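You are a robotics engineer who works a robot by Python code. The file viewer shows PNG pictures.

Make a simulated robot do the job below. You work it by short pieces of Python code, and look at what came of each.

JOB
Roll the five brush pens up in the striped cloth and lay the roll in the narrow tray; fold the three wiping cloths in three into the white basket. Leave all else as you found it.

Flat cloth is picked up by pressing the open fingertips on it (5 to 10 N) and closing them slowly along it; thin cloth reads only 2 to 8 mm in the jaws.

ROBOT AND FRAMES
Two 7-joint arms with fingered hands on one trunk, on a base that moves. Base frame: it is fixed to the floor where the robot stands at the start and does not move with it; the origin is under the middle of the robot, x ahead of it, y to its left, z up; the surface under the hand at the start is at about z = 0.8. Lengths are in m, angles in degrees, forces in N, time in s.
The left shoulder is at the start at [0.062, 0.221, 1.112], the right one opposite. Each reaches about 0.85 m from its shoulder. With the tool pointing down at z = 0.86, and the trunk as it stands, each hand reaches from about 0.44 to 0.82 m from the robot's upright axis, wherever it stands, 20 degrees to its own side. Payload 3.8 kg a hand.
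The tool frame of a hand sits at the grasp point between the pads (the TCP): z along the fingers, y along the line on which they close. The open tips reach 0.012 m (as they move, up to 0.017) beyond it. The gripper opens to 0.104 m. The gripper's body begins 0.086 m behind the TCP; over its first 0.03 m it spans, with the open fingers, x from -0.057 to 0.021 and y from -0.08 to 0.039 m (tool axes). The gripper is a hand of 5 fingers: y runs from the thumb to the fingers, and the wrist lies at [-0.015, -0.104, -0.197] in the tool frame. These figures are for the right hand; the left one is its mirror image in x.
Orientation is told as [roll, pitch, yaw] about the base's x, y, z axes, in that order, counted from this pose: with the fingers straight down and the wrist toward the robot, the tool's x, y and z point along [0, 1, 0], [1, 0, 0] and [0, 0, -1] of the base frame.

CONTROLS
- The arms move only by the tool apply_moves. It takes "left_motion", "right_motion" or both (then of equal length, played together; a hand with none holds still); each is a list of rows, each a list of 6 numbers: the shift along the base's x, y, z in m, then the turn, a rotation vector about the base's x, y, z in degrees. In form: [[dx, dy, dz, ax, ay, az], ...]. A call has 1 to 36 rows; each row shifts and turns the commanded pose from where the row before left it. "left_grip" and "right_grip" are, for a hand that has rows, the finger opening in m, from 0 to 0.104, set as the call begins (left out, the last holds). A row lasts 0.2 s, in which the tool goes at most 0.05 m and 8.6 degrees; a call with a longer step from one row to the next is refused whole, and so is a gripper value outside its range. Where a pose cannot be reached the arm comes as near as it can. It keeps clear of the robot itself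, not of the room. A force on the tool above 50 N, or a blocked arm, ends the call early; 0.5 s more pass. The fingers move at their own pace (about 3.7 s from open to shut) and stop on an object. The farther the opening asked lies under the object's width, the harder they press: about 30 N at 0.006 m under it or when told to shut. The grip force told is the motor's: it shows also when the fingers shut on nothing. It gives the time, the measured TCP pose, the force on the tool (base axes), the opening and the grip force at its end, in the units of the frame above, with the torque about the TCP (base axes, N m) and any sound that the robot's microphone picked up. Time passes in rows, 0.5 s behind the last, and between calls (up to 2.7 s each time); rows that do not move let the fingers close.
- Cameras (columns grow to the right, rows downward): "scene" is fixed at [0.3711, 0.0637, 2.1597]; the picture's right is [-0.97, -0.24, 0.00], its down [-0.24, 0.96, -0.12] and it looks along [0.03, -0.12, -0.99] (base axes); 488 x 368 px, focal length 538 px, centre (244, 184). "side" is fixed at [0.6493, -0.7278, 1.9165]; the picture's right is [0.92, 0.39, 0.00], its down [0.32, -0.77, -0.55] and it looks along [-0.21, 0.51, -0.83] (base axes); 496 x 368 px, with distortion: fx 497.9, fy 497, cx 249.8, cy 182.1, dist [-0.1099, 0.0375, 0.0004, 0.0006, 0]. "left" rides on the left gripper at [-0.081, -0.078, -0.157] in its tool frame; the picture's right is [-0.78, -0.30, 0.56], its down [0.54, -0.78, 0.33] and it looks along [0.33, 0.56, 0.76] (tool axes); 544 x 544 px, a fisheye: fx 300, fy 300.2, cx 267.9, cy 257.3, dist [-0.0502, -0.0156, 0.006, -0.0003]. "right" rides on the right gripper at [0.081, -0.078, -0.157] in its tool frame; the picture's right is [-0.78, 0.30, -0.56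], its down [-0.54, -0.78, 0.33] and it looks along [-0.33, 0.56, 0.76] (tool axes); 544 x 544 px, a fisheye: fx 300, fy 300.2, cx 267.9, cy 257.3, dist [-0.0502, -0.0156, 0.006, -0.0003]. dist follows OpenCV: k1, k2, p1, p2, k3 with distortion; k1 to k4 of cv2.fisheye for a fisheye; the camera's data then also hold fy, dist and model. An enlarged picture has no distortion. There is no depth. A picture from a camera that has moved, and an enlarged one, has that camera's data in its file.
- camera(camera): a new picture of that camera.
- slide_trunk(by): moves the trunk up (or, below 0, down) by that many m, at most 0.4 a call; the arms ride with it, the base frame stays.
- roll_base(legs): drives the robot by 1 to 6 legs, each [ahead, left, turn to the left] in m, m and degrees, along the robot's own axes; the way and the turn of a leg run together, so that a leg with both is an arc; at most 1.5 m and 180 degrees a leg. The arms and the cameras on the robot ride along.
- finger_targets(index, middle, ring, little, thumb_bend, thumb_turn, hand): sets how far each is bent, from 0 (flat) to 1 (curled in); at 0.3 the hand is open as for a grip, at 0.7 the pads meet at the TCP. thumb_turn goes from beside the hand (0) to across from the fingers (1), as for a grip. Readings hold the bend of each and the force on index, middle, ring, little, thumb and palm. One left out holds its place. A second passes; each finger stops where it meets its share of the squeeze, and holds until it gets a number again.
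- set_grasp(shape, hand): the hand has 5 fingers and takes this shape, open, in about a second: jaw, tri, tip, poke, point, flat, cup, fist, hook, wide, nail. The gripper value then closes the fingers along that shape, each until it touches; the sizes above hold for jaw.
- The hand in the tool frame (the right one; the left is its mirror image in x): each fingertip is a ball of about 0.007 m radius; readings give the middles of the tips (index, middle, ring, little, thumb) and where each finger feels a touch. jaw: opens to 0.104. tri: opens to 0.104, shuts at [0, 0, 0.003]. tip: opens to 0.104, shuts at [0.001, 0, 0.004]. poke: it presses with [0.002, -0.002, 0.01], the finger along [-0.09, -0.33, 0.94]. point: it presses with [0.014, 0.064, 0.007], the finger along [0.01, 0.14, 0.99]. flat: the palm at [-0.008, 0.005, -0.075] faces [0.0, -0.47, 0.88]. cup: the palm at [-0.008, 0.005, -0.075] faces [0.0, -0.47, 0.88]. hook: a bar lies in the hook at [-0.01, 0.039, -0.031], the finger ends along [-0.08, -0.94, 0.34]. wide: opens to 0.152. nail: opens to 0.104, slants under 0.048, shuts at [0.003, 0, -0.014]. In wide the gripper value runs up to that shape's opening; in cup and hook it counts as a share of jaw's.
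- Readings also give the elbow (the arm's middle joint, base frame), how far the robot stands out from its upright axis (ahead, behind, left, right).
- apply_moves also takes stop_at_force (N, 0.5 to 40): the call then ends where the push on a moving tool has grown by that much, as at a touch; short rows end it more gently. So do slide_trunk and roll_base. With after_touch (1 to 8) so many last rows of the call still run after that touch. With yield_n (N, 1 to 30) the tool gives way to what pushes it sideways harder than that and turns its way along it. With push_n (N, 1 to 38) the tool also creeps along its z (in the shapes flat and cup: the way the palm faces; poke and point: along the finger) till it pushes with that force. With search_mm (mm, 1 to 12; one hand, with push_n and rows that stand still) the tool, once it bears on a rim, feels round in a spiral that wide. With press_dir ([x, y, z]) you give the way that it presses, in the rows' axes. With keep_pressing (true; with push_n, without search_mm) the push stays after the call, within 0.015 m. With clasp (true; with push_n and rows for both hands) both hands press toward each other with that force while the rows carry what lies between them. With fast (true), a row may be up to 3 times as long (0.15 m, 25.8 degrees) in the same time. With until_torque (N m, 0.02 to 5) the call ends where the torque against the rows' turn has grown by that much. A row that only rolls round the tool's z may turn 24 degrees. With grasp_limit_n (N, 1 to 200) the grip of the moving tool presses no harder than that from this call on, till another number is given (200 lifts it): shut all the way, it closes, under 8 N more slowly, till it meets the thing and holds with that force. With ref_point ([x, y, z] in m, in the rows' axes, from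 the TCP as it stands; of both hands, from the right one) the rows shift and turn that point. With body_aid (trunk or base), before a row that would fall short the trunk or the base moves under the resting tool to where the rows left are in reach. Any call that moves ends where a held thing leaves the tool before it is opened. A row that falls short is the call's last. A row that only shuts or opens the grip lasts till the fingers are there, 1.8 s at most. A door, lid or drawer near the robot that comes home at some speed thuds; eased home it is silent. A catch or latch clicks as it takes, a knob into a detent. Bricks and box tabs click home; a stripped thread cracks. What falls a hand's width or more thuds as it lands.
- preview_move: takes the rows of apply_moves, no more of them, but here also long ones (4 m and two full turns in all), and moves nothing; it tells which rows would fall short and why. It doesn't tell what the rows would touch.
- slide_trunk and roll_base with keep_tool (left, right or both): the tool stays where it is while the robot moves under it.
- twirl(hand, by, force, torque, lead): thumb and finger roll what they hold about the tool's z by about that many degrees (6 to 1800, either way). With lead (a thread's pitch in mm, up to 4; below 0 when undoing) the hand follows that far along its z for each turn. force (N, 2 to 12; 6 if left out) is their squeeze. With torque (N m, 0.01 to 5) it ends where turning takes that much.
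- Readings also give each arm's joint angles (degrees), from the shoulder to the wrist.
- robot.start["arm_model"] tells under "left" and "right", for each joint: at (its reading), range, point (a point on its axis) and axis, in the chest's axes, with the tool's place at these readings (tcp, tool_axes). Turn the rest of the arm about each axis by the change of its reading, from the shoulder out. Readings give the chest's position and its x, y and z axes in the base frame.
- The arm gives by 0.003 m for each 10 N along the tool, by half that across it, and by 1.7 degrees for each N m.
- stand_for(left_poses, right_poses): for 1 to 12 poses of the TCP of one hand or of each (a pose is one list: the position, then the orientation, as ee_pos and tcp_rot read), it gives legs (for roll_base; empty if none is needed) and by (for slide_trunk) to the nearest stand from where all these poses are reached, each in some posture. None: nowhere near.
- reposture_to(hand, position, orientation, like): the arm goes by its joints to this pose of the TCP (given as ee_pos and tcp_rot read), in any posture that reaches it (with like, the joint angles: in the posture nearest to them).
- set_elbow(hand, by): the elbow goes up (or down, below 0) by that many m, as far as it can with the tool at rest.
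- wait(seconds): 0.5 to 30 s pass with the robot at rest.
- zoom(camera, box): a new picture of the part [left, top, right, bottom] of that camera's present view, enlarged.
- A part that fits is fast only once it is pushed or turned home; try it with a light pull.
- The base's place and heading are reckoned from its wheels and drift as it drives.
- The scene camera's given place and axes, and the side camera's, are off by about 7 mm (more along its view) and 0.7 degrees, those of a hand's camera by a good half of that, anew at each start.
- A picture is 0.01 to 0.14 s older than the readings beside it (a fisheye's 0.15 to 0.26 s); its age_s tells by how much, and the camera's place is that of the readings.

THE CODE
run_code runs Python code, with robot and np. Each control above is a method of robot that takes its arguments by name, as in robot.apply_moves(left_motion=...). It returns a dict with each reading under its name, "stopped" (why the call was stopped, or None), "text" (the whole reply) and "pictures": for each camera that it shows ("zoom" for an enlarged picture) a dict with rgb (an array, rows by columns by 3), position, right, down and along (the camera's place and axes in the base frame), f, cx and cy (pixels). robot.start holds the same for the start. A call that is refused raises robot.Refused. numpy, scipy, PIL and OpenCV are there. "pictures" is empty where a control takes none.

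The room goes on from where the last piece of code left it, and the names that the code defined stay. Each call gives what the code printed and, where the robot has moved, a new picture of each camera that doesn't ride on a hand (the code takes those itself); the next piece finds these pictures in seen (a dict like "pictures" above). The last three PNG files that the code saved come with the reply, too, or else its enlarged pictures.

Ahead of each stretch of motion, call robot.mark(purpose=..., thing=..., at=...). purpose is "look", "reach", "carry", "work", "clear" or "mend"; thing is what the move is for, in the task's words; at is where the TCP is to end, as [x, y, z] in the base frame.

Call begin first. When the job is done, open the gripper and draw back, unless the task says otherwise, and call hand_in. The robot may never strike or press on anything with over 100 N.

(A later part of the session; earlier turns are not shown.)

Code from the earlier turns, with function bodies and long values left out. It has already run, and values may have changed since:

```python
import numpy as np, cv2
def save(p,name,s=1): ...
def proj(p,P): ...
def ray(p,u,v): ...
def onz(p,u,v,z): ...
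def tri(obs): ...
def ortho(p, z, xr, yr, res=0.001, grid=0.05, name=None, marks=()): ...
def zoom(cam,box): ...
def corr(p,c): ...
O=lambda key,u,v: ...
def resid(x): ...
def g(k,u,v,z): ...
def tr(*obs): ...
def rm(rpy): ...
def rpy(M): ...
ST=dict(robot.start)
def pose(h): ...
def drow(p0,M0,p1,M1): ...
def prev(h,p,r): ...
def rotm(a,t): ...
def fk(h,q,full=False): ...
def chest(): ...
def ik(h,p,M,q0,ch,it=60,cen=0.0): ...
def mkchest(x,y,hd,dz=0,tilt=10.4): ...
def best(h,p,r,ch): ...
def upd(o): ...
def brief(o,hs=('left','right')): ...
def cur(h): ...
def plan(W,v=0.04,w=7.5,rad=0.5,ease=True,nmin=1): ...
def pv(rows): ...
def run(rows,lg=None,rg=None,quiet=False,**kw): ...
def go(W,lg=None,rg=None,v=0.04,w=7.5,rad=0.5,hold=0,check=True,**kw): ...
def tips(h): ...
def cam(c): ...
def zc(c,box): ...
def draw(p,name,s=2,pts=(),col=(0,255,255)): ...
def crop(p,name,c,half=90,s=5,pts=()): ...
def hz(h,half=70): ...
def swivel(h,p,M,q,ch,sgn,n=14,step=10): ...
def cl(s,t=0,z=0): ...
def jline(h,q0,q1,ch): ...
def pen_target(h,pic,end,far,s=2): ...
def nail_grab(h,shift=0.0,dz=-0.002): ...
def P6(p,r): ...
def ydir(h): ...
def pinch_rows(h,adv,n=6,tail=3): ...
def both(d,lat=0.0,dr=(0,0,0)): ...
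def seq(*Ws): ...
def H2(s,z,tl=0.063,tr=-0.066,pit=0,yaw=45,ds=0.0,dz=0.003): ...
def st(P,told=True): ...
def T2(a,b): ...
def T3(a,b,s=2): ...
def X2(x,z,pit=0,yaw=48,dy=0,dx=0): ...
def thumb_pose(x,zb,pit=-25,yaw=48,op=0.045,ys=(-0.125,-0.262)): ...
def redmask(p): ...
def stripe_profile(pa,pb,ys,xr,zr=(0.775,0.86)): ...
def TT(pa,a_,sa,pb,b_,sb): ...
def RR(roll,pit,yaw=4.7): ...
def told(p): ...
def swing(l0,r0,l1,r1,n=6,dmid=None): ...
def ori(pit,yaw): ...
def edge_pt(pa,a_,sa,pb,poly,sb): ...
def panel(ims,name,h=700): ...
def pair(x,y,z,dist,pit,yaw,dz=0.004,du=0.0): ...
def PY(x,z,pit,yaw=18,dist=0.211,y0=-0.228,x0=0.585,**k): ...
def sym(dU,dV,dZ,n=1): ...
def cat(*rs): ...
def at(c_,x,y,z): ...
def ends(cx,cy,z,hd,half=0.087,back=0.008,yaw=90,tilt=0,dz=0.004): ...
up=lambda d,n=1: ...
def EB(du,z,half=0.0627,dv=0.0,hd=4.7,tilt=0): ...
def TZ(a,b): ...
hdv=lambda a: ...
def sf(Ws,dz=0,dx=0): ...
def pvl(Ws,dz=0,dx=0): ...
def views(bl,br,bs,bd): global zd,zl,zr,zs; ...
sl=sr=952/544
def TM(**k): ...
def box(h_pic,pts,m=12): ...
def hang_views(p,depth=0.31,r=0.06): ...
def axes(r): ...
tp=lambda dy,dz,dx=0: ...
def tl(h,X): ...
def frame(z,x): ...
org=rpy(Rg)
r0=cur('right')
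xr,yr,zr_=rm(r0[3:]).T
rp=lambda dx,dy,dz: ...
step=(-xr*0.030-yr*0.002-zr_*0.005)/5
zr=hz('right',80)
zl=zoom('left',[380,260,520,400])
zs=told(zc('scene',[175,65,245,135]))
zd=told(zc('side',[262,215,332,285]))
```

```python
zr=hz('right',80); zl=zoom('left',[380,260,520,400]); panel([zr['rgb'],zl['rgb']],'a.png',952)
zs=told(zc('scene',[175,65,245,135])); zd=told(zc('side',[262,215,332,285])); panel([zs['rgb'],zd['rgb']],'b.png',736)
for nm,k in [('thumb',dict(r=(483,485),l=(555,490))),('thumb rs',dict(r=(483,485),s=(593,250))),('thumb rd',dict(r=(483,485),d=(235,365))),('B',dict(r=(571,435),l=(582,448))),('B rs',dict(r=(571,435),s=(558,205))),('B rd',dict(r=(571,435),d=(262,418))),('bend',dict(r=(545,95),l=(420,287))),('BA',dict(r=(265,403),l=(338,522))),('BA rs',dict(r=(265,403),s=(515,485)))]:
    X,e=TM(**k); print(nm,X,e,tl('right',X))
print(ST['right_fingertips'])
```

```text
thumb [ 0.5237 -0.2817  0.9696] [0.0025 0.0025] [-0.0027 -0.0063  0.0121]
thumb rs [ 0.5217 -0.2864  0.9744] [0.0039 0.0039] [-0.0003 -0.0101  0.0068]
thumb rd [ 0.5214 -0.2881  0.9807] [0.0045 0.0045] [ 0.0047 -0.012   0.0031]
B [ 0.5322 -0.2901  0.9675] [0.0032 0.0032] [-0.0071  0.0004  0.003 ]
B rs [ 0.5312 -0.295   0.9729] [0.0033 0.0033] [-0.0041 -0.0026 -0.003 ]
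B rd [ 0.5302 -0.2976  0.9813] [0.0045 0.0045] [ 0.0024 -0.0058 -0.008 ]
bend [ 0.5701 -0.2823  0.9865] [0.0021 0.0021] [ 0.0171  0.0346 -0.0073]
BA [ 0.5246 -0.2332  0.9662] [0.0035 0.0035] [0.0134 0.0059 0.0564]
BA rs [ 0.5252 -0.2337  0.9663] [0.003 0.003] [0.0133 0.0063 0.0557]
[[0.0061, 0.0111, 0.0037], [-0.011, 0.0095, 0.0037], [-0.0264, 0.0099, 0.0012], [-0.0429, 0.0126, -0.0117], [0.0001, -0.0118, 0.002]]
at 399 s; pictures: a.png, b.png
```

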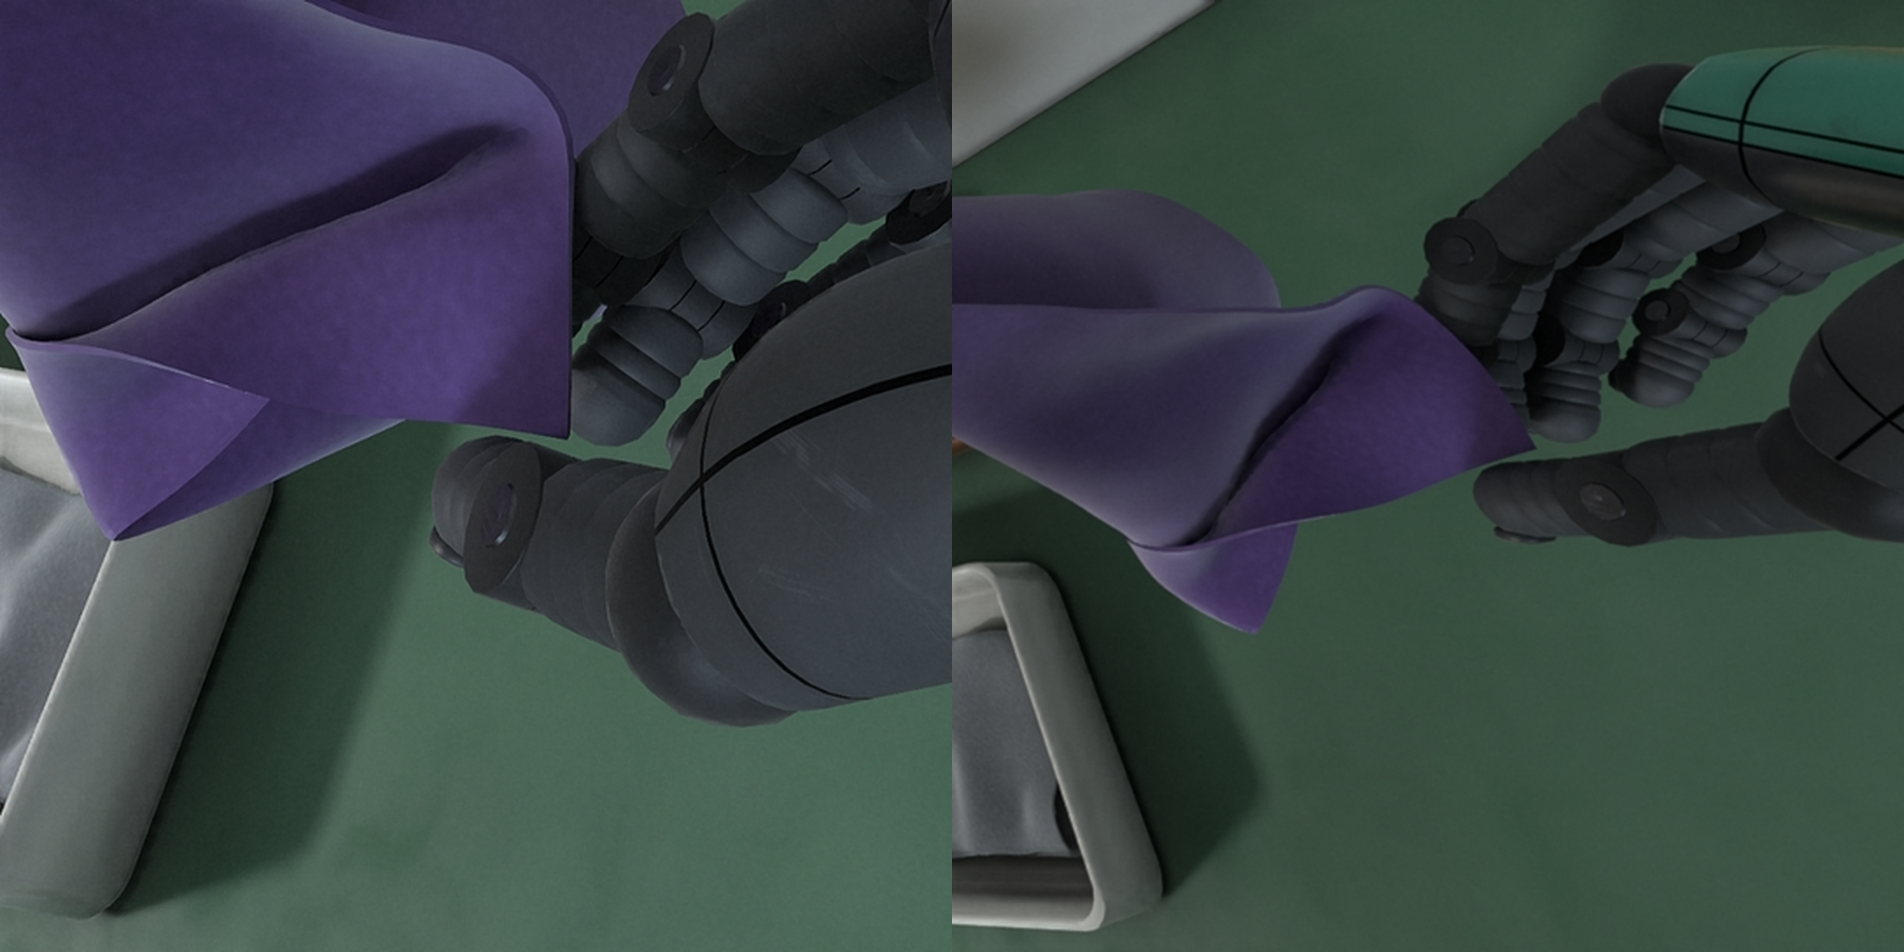

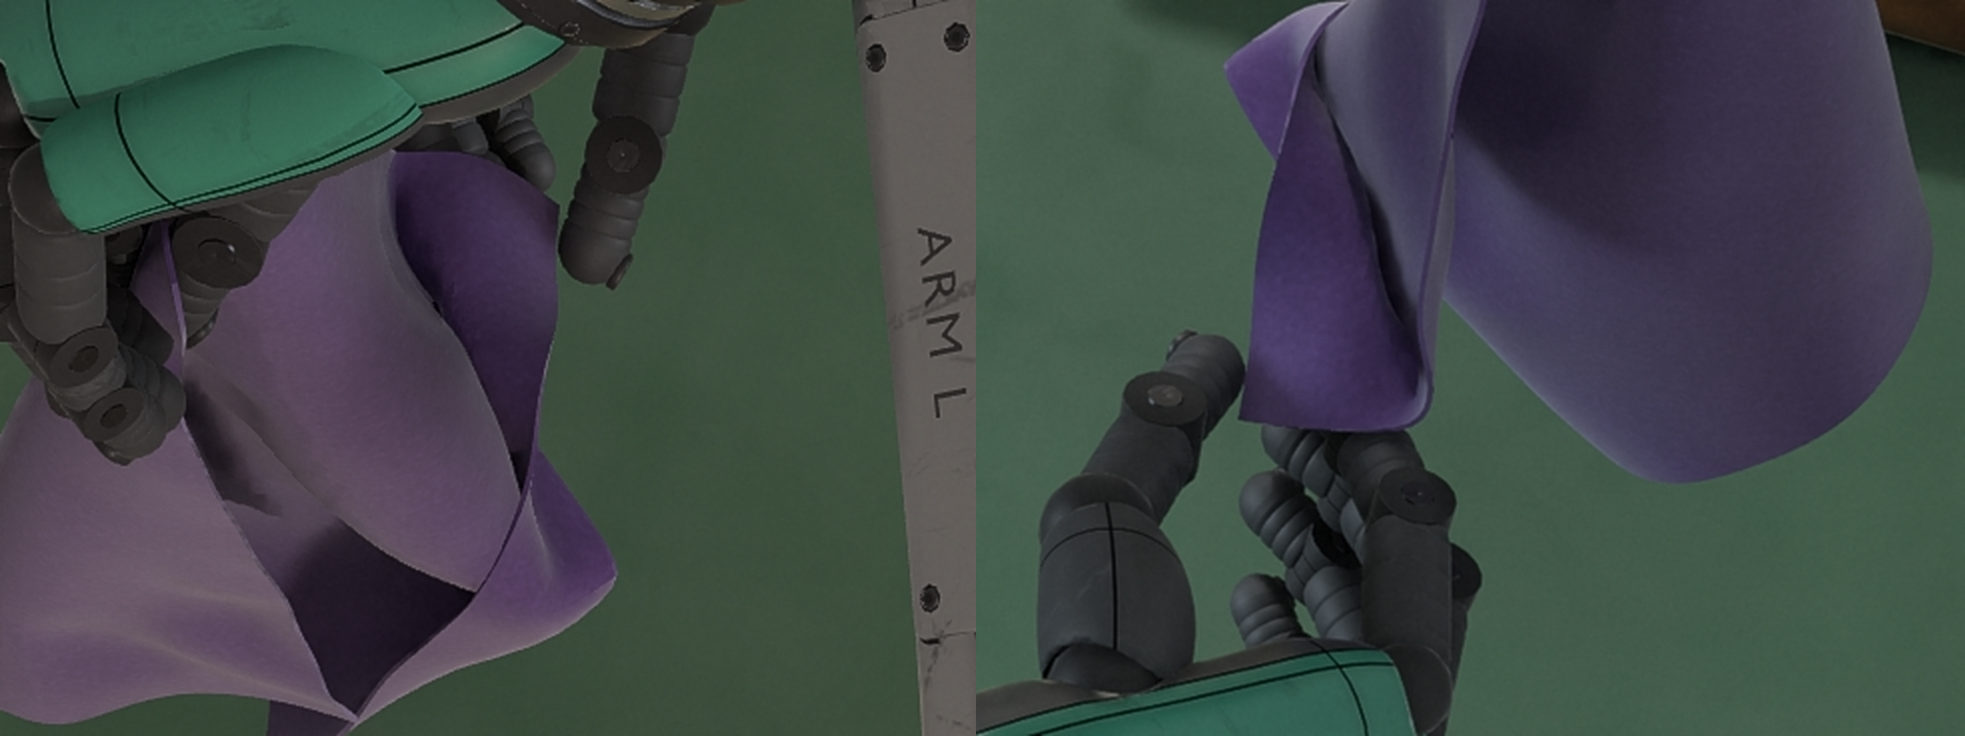

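```python
r0=cur('right'); Rn=rm(r0[3:]); xr,yr,zr_=Rn.T
Rg2=Rn@frame([0.12,0.05,0.99],[0.78,0.62,-0.1]); org2=rpy(Rg2); print(org2)
robot.mark(purpose='mend',thing='purple wiping cloth',at=list(r0[:3]+Rn@[0.012,-0.015,-0.035]))
o=go({'right':[np.r_[r0[:3]+Rn@[-0.004,-0.012,-0.02],(org+org2)/2],np.r_[r0[:3]+Rn@[0.008,-0.018,-0.038],org2]]},v=0.014,w=7,rg=0.04,hold=3)
zr=hz('right',90); zl=zoom('left',[380,260,520,400]); panel([zr['rgb'],zl['rgb']],'a.png',952)
zs=told(zc('scene',[175,65,245,135])); zd=told(zc('side',[262,215,332,285])); panel([zs['rgb'],zd['rgb']],'b.png',736)
```

```text
[68.3245 47.0769 -3.3748]
preview 10 rows: every row is in reach
t 401.0 stopped: None
  right p [0.5274, -0.3254, 0.999] r [68.1, 47.1, -3.4] F [0.1, 0.7, 0.0] gap 0.0382 gf 0.1 ff [0.1, 0.0, 0.1, 0.0, 0.0, 0.1] q [32.5, 50.3, -16.7, 107.3, 90.3, -73.2, 84.5]
  | right joints allow a turn about the tool's z of: [110.0, -160.0]
at 402 s; pictures: scene, side, a.png, b.png
```

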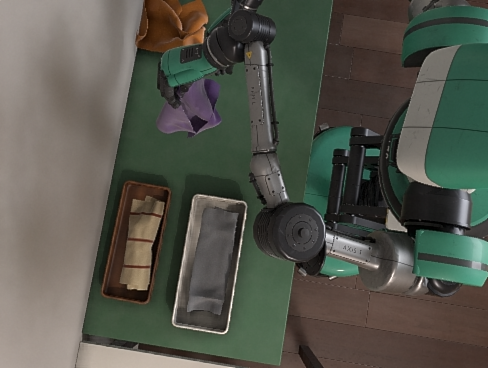

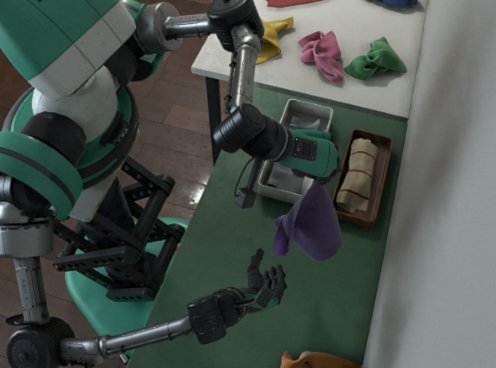

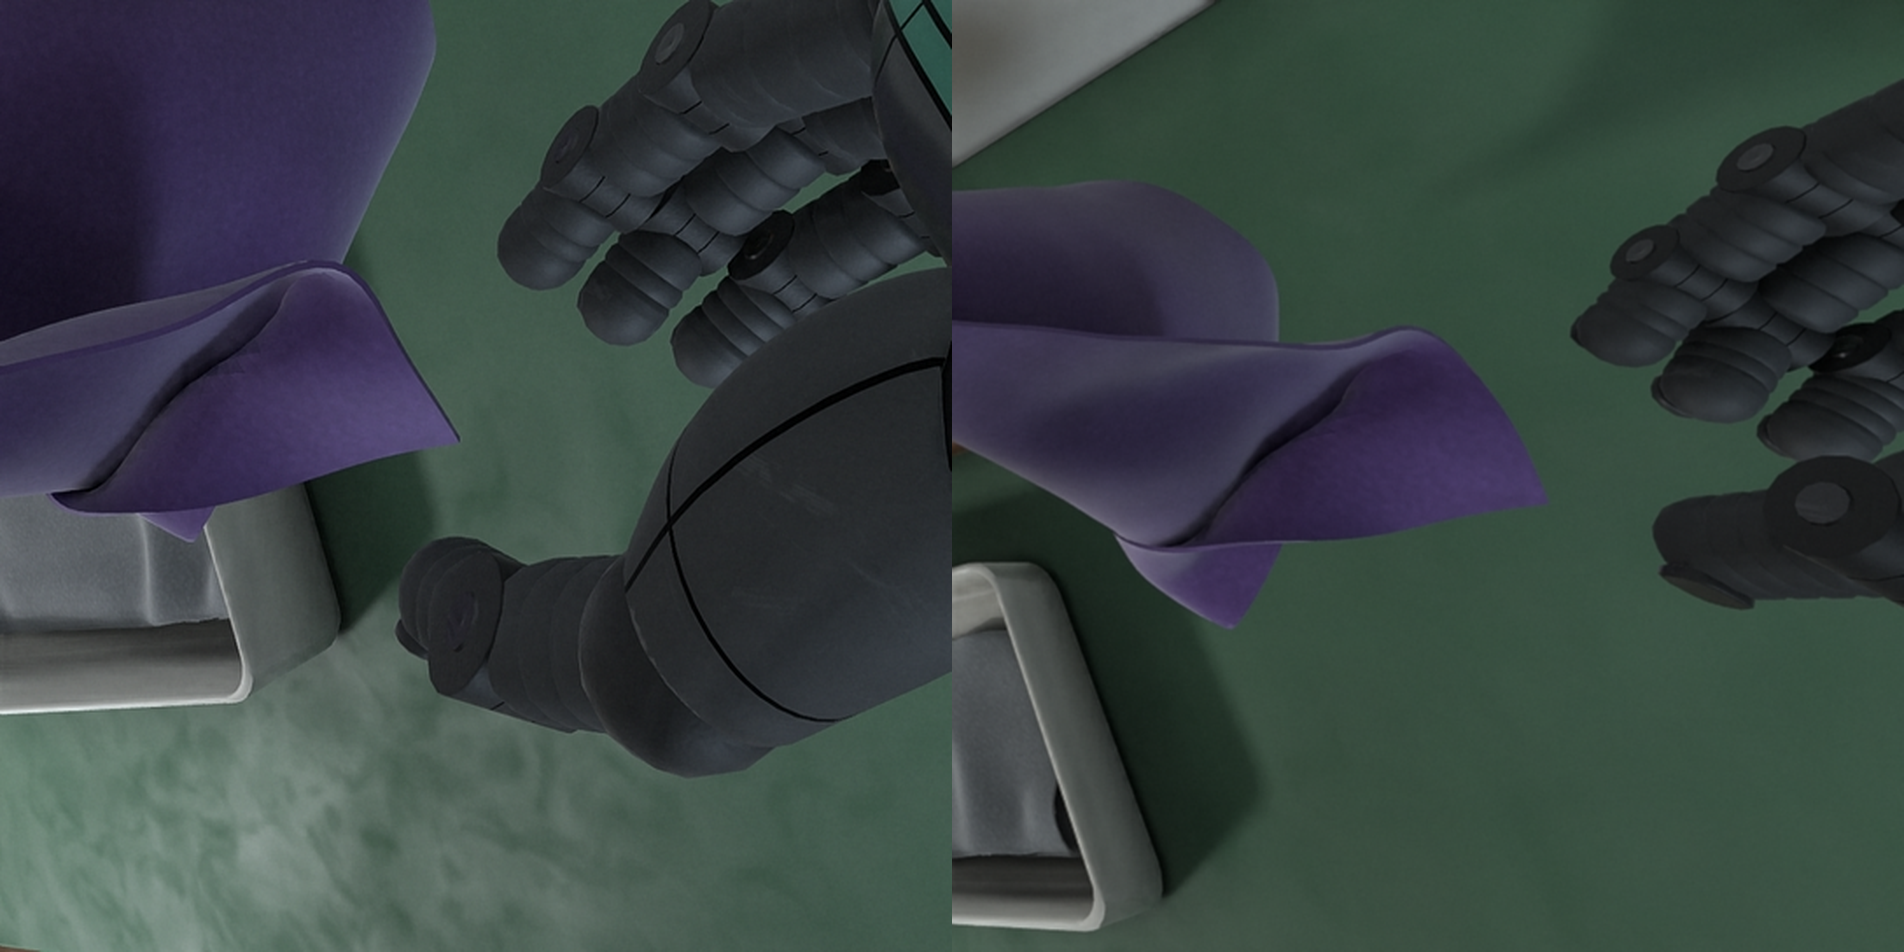

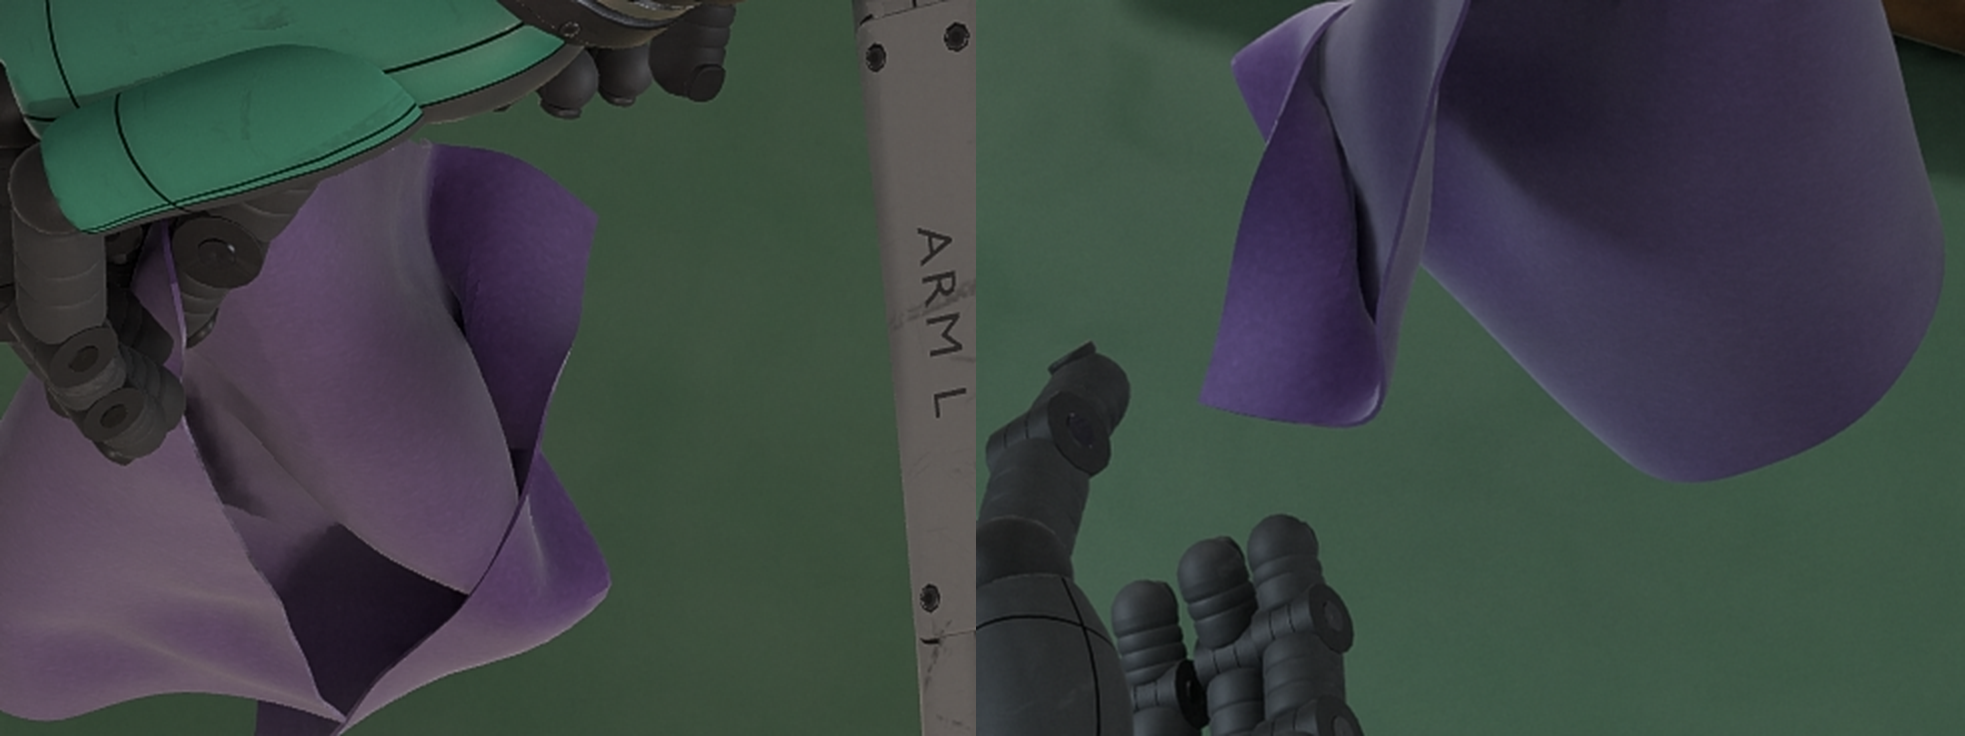

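```python
zr=hz('right',90); zl=zoom('left',[380,260,520,400]); panel([zr['rgb'],zl['rgb']],'a.png',952)
pts={}
for nm,k in [('thumb',dict(r=(445,585),l=(745,545))),('index',dict(r=(538,250),l=(668,330))),('middle',dict(r=(620,305),l=(755,383))),('B',dict(r=(460,440),l=(595,503))),('bend',dict(r=(350,272),l=(478,334)))]:
    X,e=TM(**k); pts[nm]=tl('right',X); print(nm,X,e,tl('right',X))
for p_ in [(380,452),(300,480)]:
    a2=edge_pt(zr,p_,sr,zl,[(595,503),(520,510),(450,532),(380,540),(300,545)],sl); print('BA',p_,round(a2[1],4),a2[2].round(),tl('right',a2[0]))
print(ST['right_fingertips'])
```

```text
thumb [ 0.5066 -0.3116  1.0048] [0.0009 0.0009] [-0.0063 -0.0189  0.0161]
index [ 0.5486 -0.3155  0.9718] [0.0001 0.0001] [0.001  0.0339 0.0116]
middle [ 0.5366 -0.3211  0.9609] [0.0001 0.0001] [-0.0162  0.034   0.0117]
B [ 0.5178 -0.2864  0.9666] [0.0001 0.0001] [-0.0142  0.0156  0.0471]
bend [ 0.5528 -0.2883  0.9868] [0.0014 0.0014] [0.0224 0.0247 0.0325]
BA (380, 452) 0.0 [503. 515.] [-0.0072  0.0127  0.0621]
BA (300, 480) 0.0 [426. 535.] [0.0001 0.0057 0.0751]
[[0.0063, 0.0268, 0.0041], [-0.0107, 0.0265, 0.0045], [-0.0272, 0.0273, 0.0002], [-0.0424, 0.0288, -0.0119], [0.0004, -0.0282, 0.003]]
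at 402 s; pictures: a.png
```

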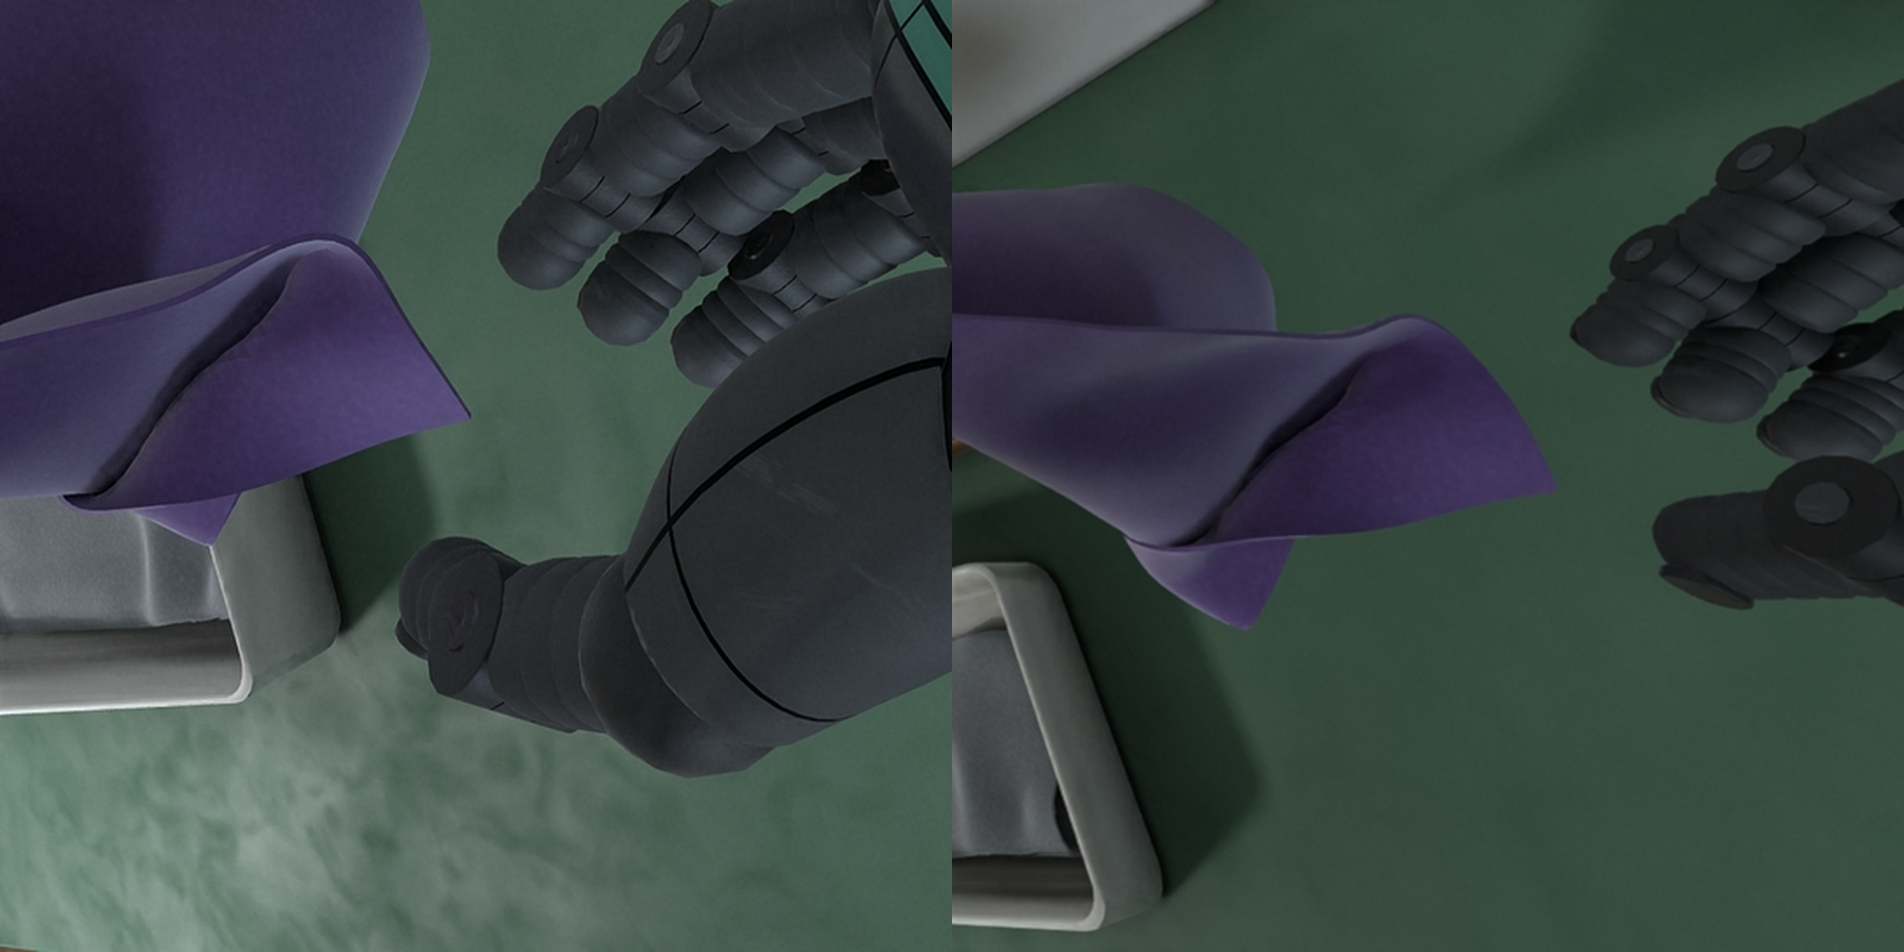

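```python
r0=cur('right'); Rn=rm(r0[3:])
Rg3=Rn@frame([0.34,-0.08,0.94],[0.93,0.15,-0.33]); org3=rpy(Rg3); print(org3)
Pg=r0[:3]+Rn@[0.0168,0.009,0.0475]
robot.mark(purpose='reach',thing='purple wiping cloth',at=list(Pg))
o=go({'right':[np.r_[Pg-0.022*Rg3[:,2],org3],np.r_[Pg,org3]]},v=0.016,w=7,rg=0.03)
zr=hz('right',80); zl=zoom('left',[380,260,520,400]); panel([zr['rgb'],zl['rgb']],'a.png',952)
```

```text
[93.5179 55.694   4.0972]
preview 6 rows: every row is in reach
t 403.2 stopped: None
  right p [0.5347, -0.2748, 0.9908] r [93.8, 55.8, 4.6] F [0.1, 0.2, 0.0] gap 0.0308 gf 0.0 ff [0.1, 0.0, 0.1, 0.0, 0.0, 0.0] q [24.1, 43.6, -16.4, 110.6, 87.3, -59.4, 99.7]
  | right joints allow a turn about the tool's z of: [130.0, -220.0]
at 403 s; pictures: scene, side, a.png
```

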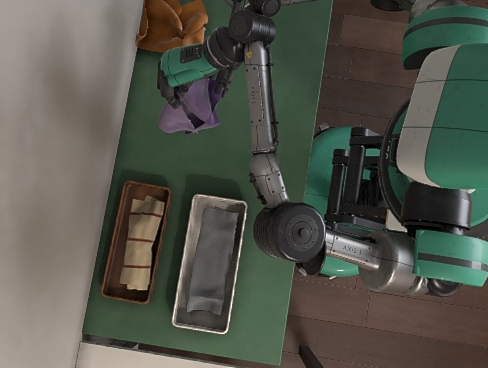

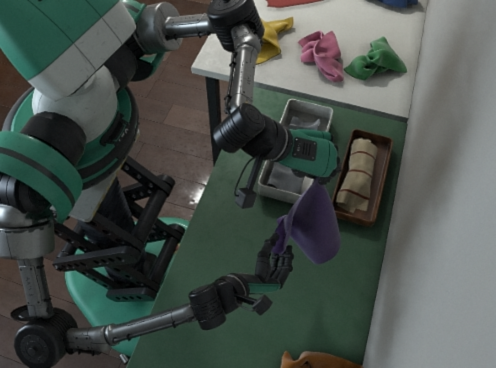

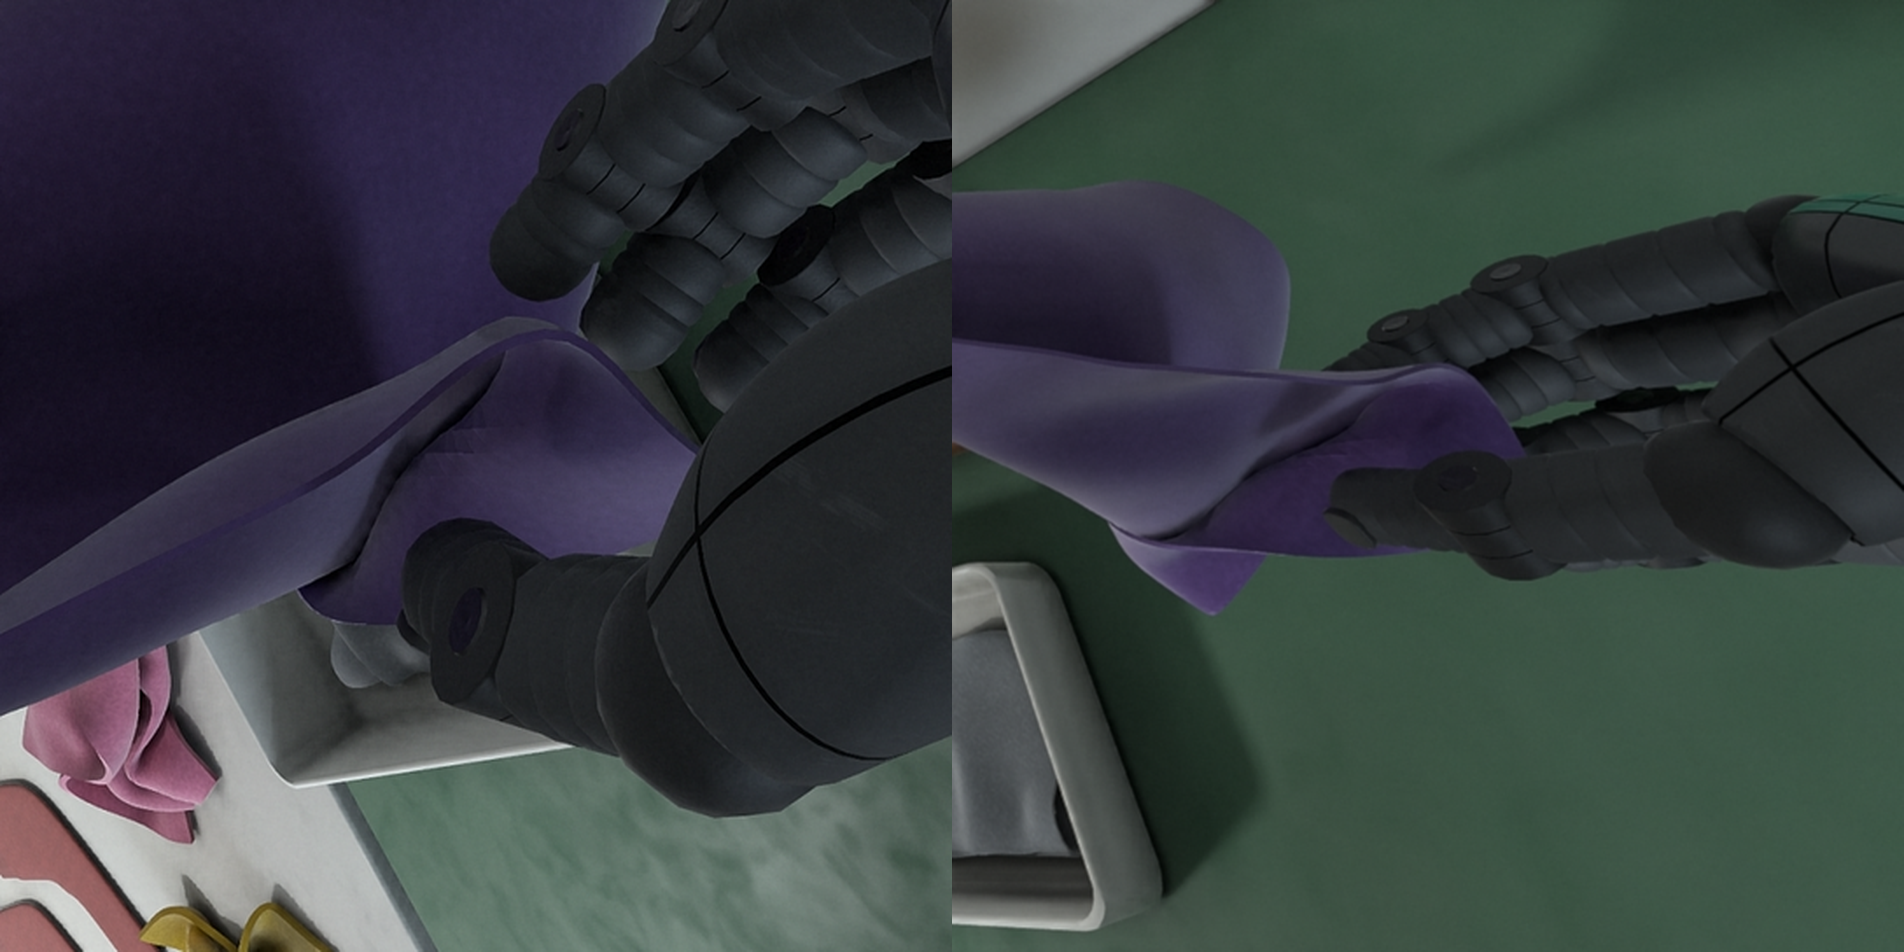

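```python
zr=hz('right',80); zl=zoom('left',[380,260,520,400]); panel([zr['rgb'],zl['rgb']],'a.png',952)
zs=told(zc('scene',[175,65,245,135])); zd=told(zc('side',[252,215,322,285])); panel([zs['rgb'],zd['rgb']],'b.png',736)
```

```text
at 404 s; pictures: a.png, b.png
```

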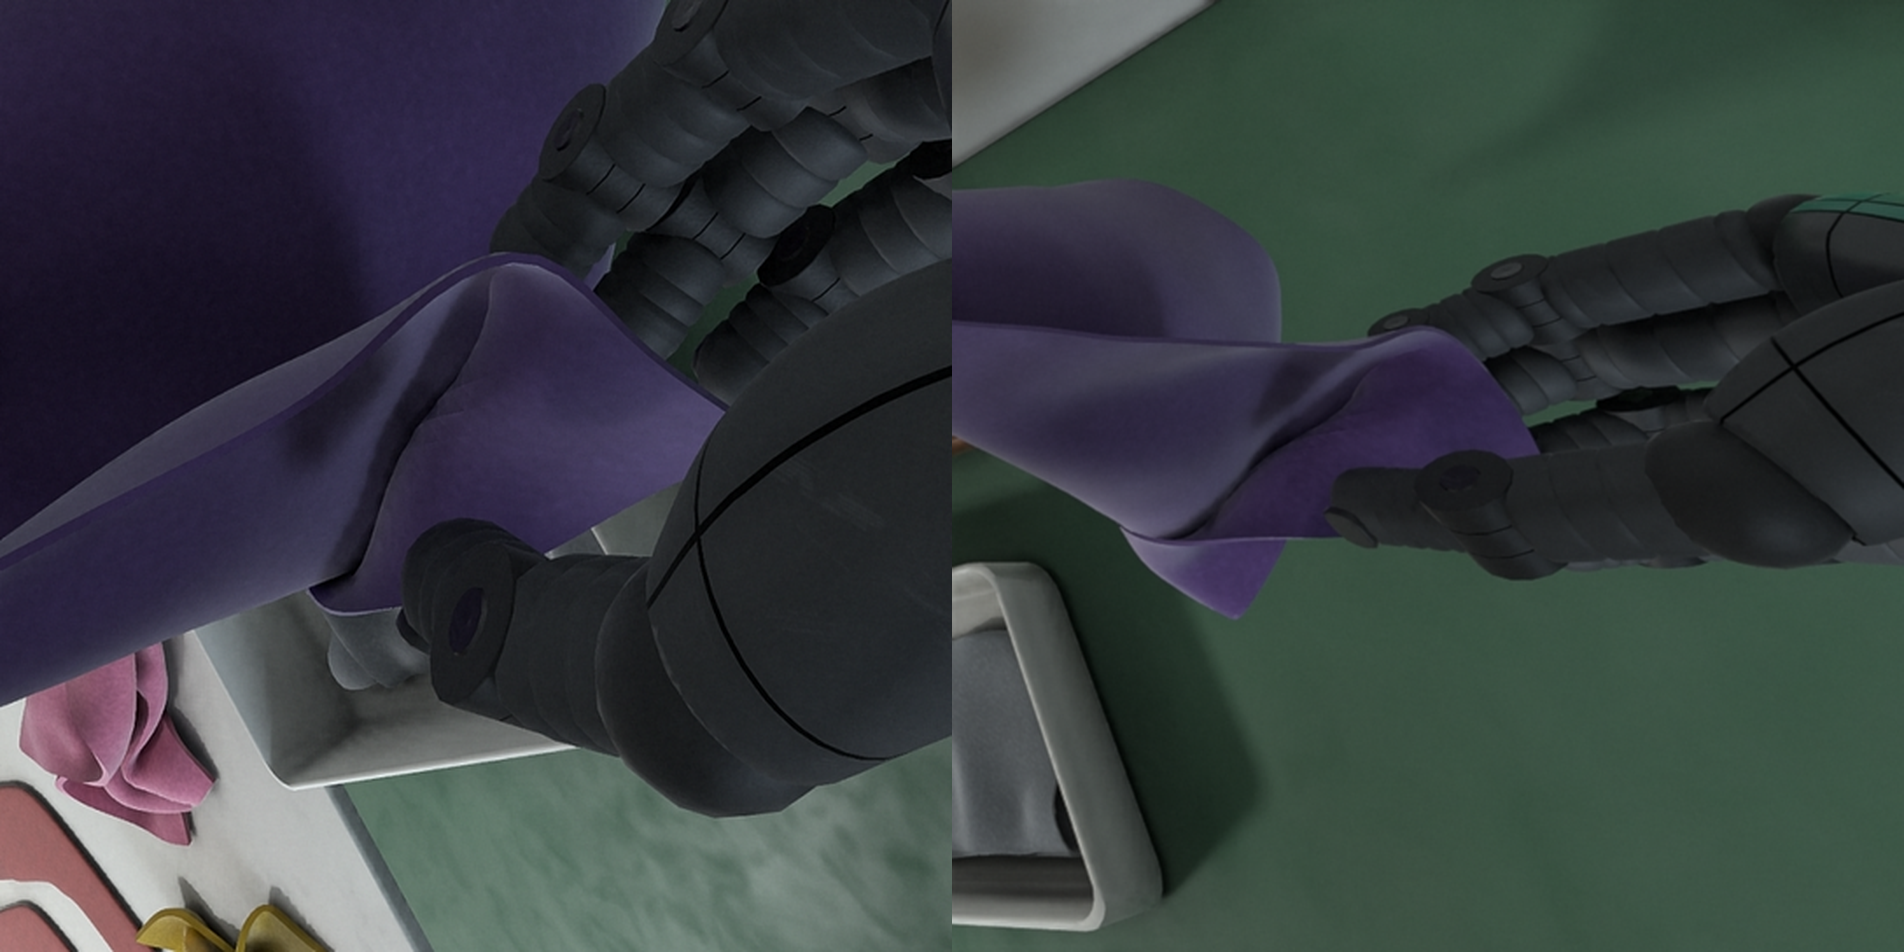

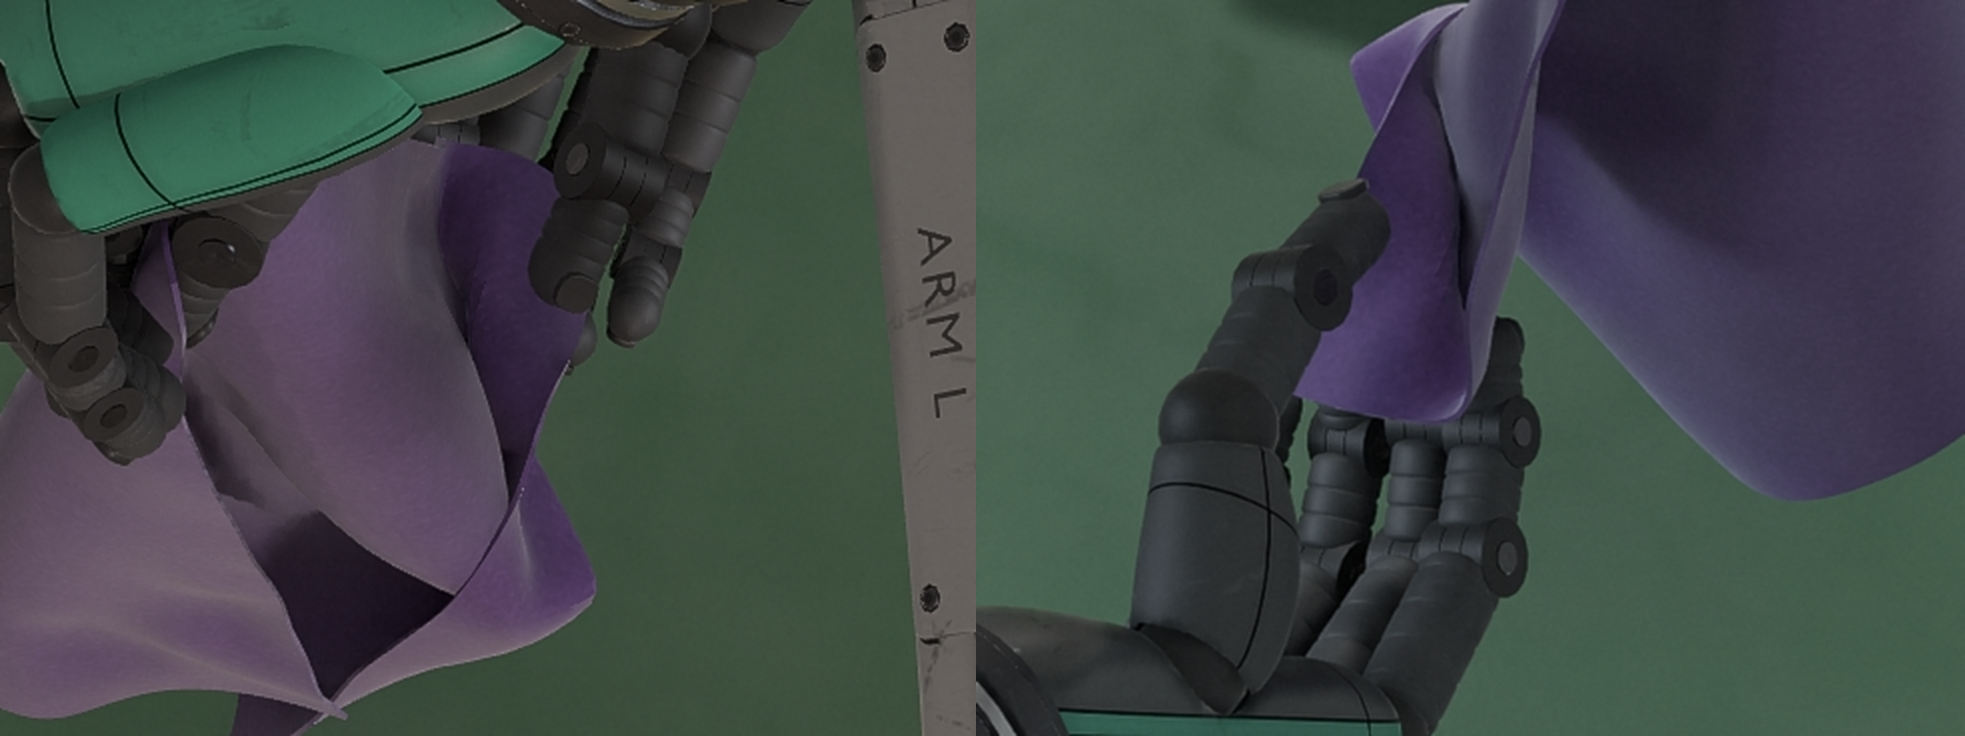

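```python
o=run({'right':[[0]*6]*7},rg=0.0,grasp_limit_n=15)
zr=hz('right',80); zl=zoom('left',[380,260,520,400]); panel([zr['rgb'],zl['rgb']],'a.png',952)
print(np.linalg.norm(cur('left')[:3]-cur('right')[:3]))
```

```text
t 407.6 stopped: None
  right p [0.5349, -0.2748, 0.9907] r [93.7, 55.8, 4.5] F [0.1, 0.0, 0.0] gap 0.0 gf 15.5 ff [0.0, 0.1, 0.0, 0.0, 0.1, 0.0] q [24.1, 43.6, -16.4, 110.5, 87.3, -59.5, 99.7]
  | right joints allow a turn about the tool's z of: [130.0, -220.0]
0.1936142040243948
at 408 s; pictures: scene, side, a.png
```

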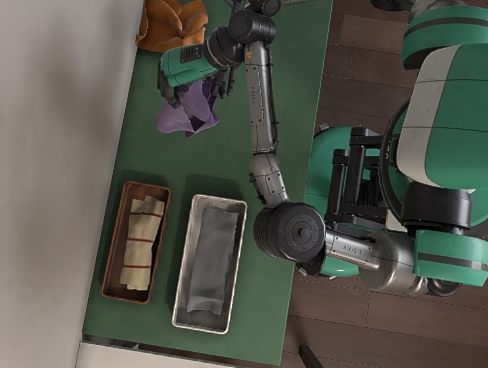

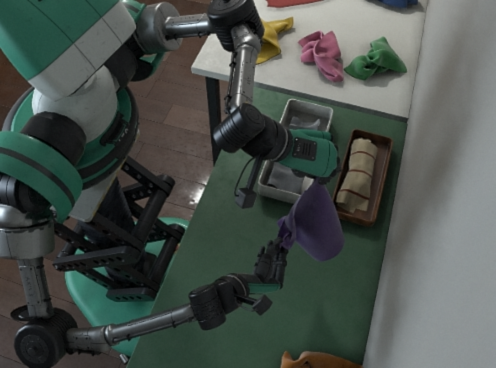

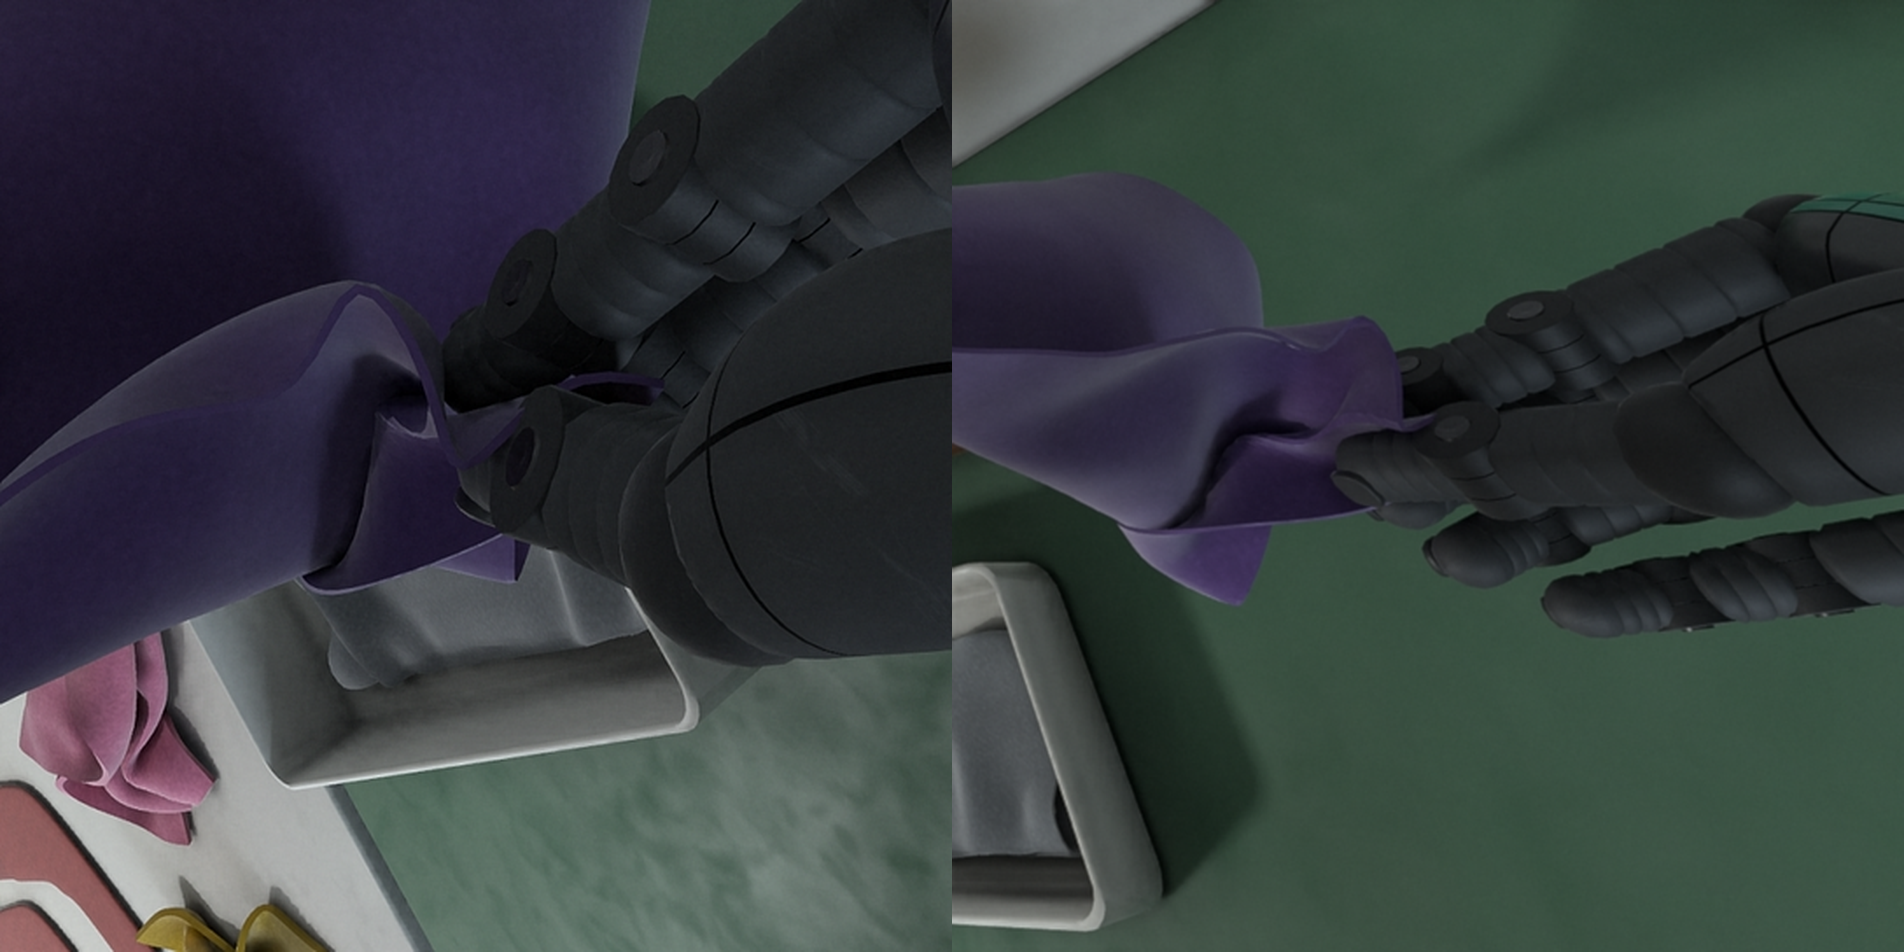

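```python
l0,r0=cur('left'),cur('right')
P1=pair(0.585,-0.228,1.08,0.207,-15,18)
W=swing(l0,r0,P1['left'],P1['right'],n=6,dmid=0.002)
robot.mark(purpose='work',thing='purple wiping cloth',at=list(P1['right'][:3]))
o=go(W,v=0.03,w=8,hold=3)
L1=cam('left');R1=cam('right')
panel([L1['rgb'],R1['rgb']],'a.png',950)
```

```text
preview 21 rows: every row is in reach
t 412.2 stopped: None
  left p [0.5762, -0.1246, 1.0838] r [4.9, -14.4, -13.9] F [0.1, -0.1, -1.2] gap 0.0 gf 15.0 ff [0.0, 0.0, 0.0, 0.1, 0.0, 0.0] q [104.9, 41.4, -85.4, 110.4, 55.0, -69.1, 55.8]
  right p [0.5932, -0.331, 1.0811] r [-4.7, -14.5, 23.3] F [0.2, 0.2, -0.3] gap 0.0 gf 15.3 ff [0.0, 0.0, 0.0, 0.0, 0.1, 0.0] q [66.3, 47.3, -40.5, 115.2, 48.2, -80.1, 30.2]
  | left joints allow a turn about the tool's z of: [190.0, -140.0] / right joints allow a turn about the tool's z of: [140.0, -190.0]
at 413 s; pictures: scene, side, a.png
```

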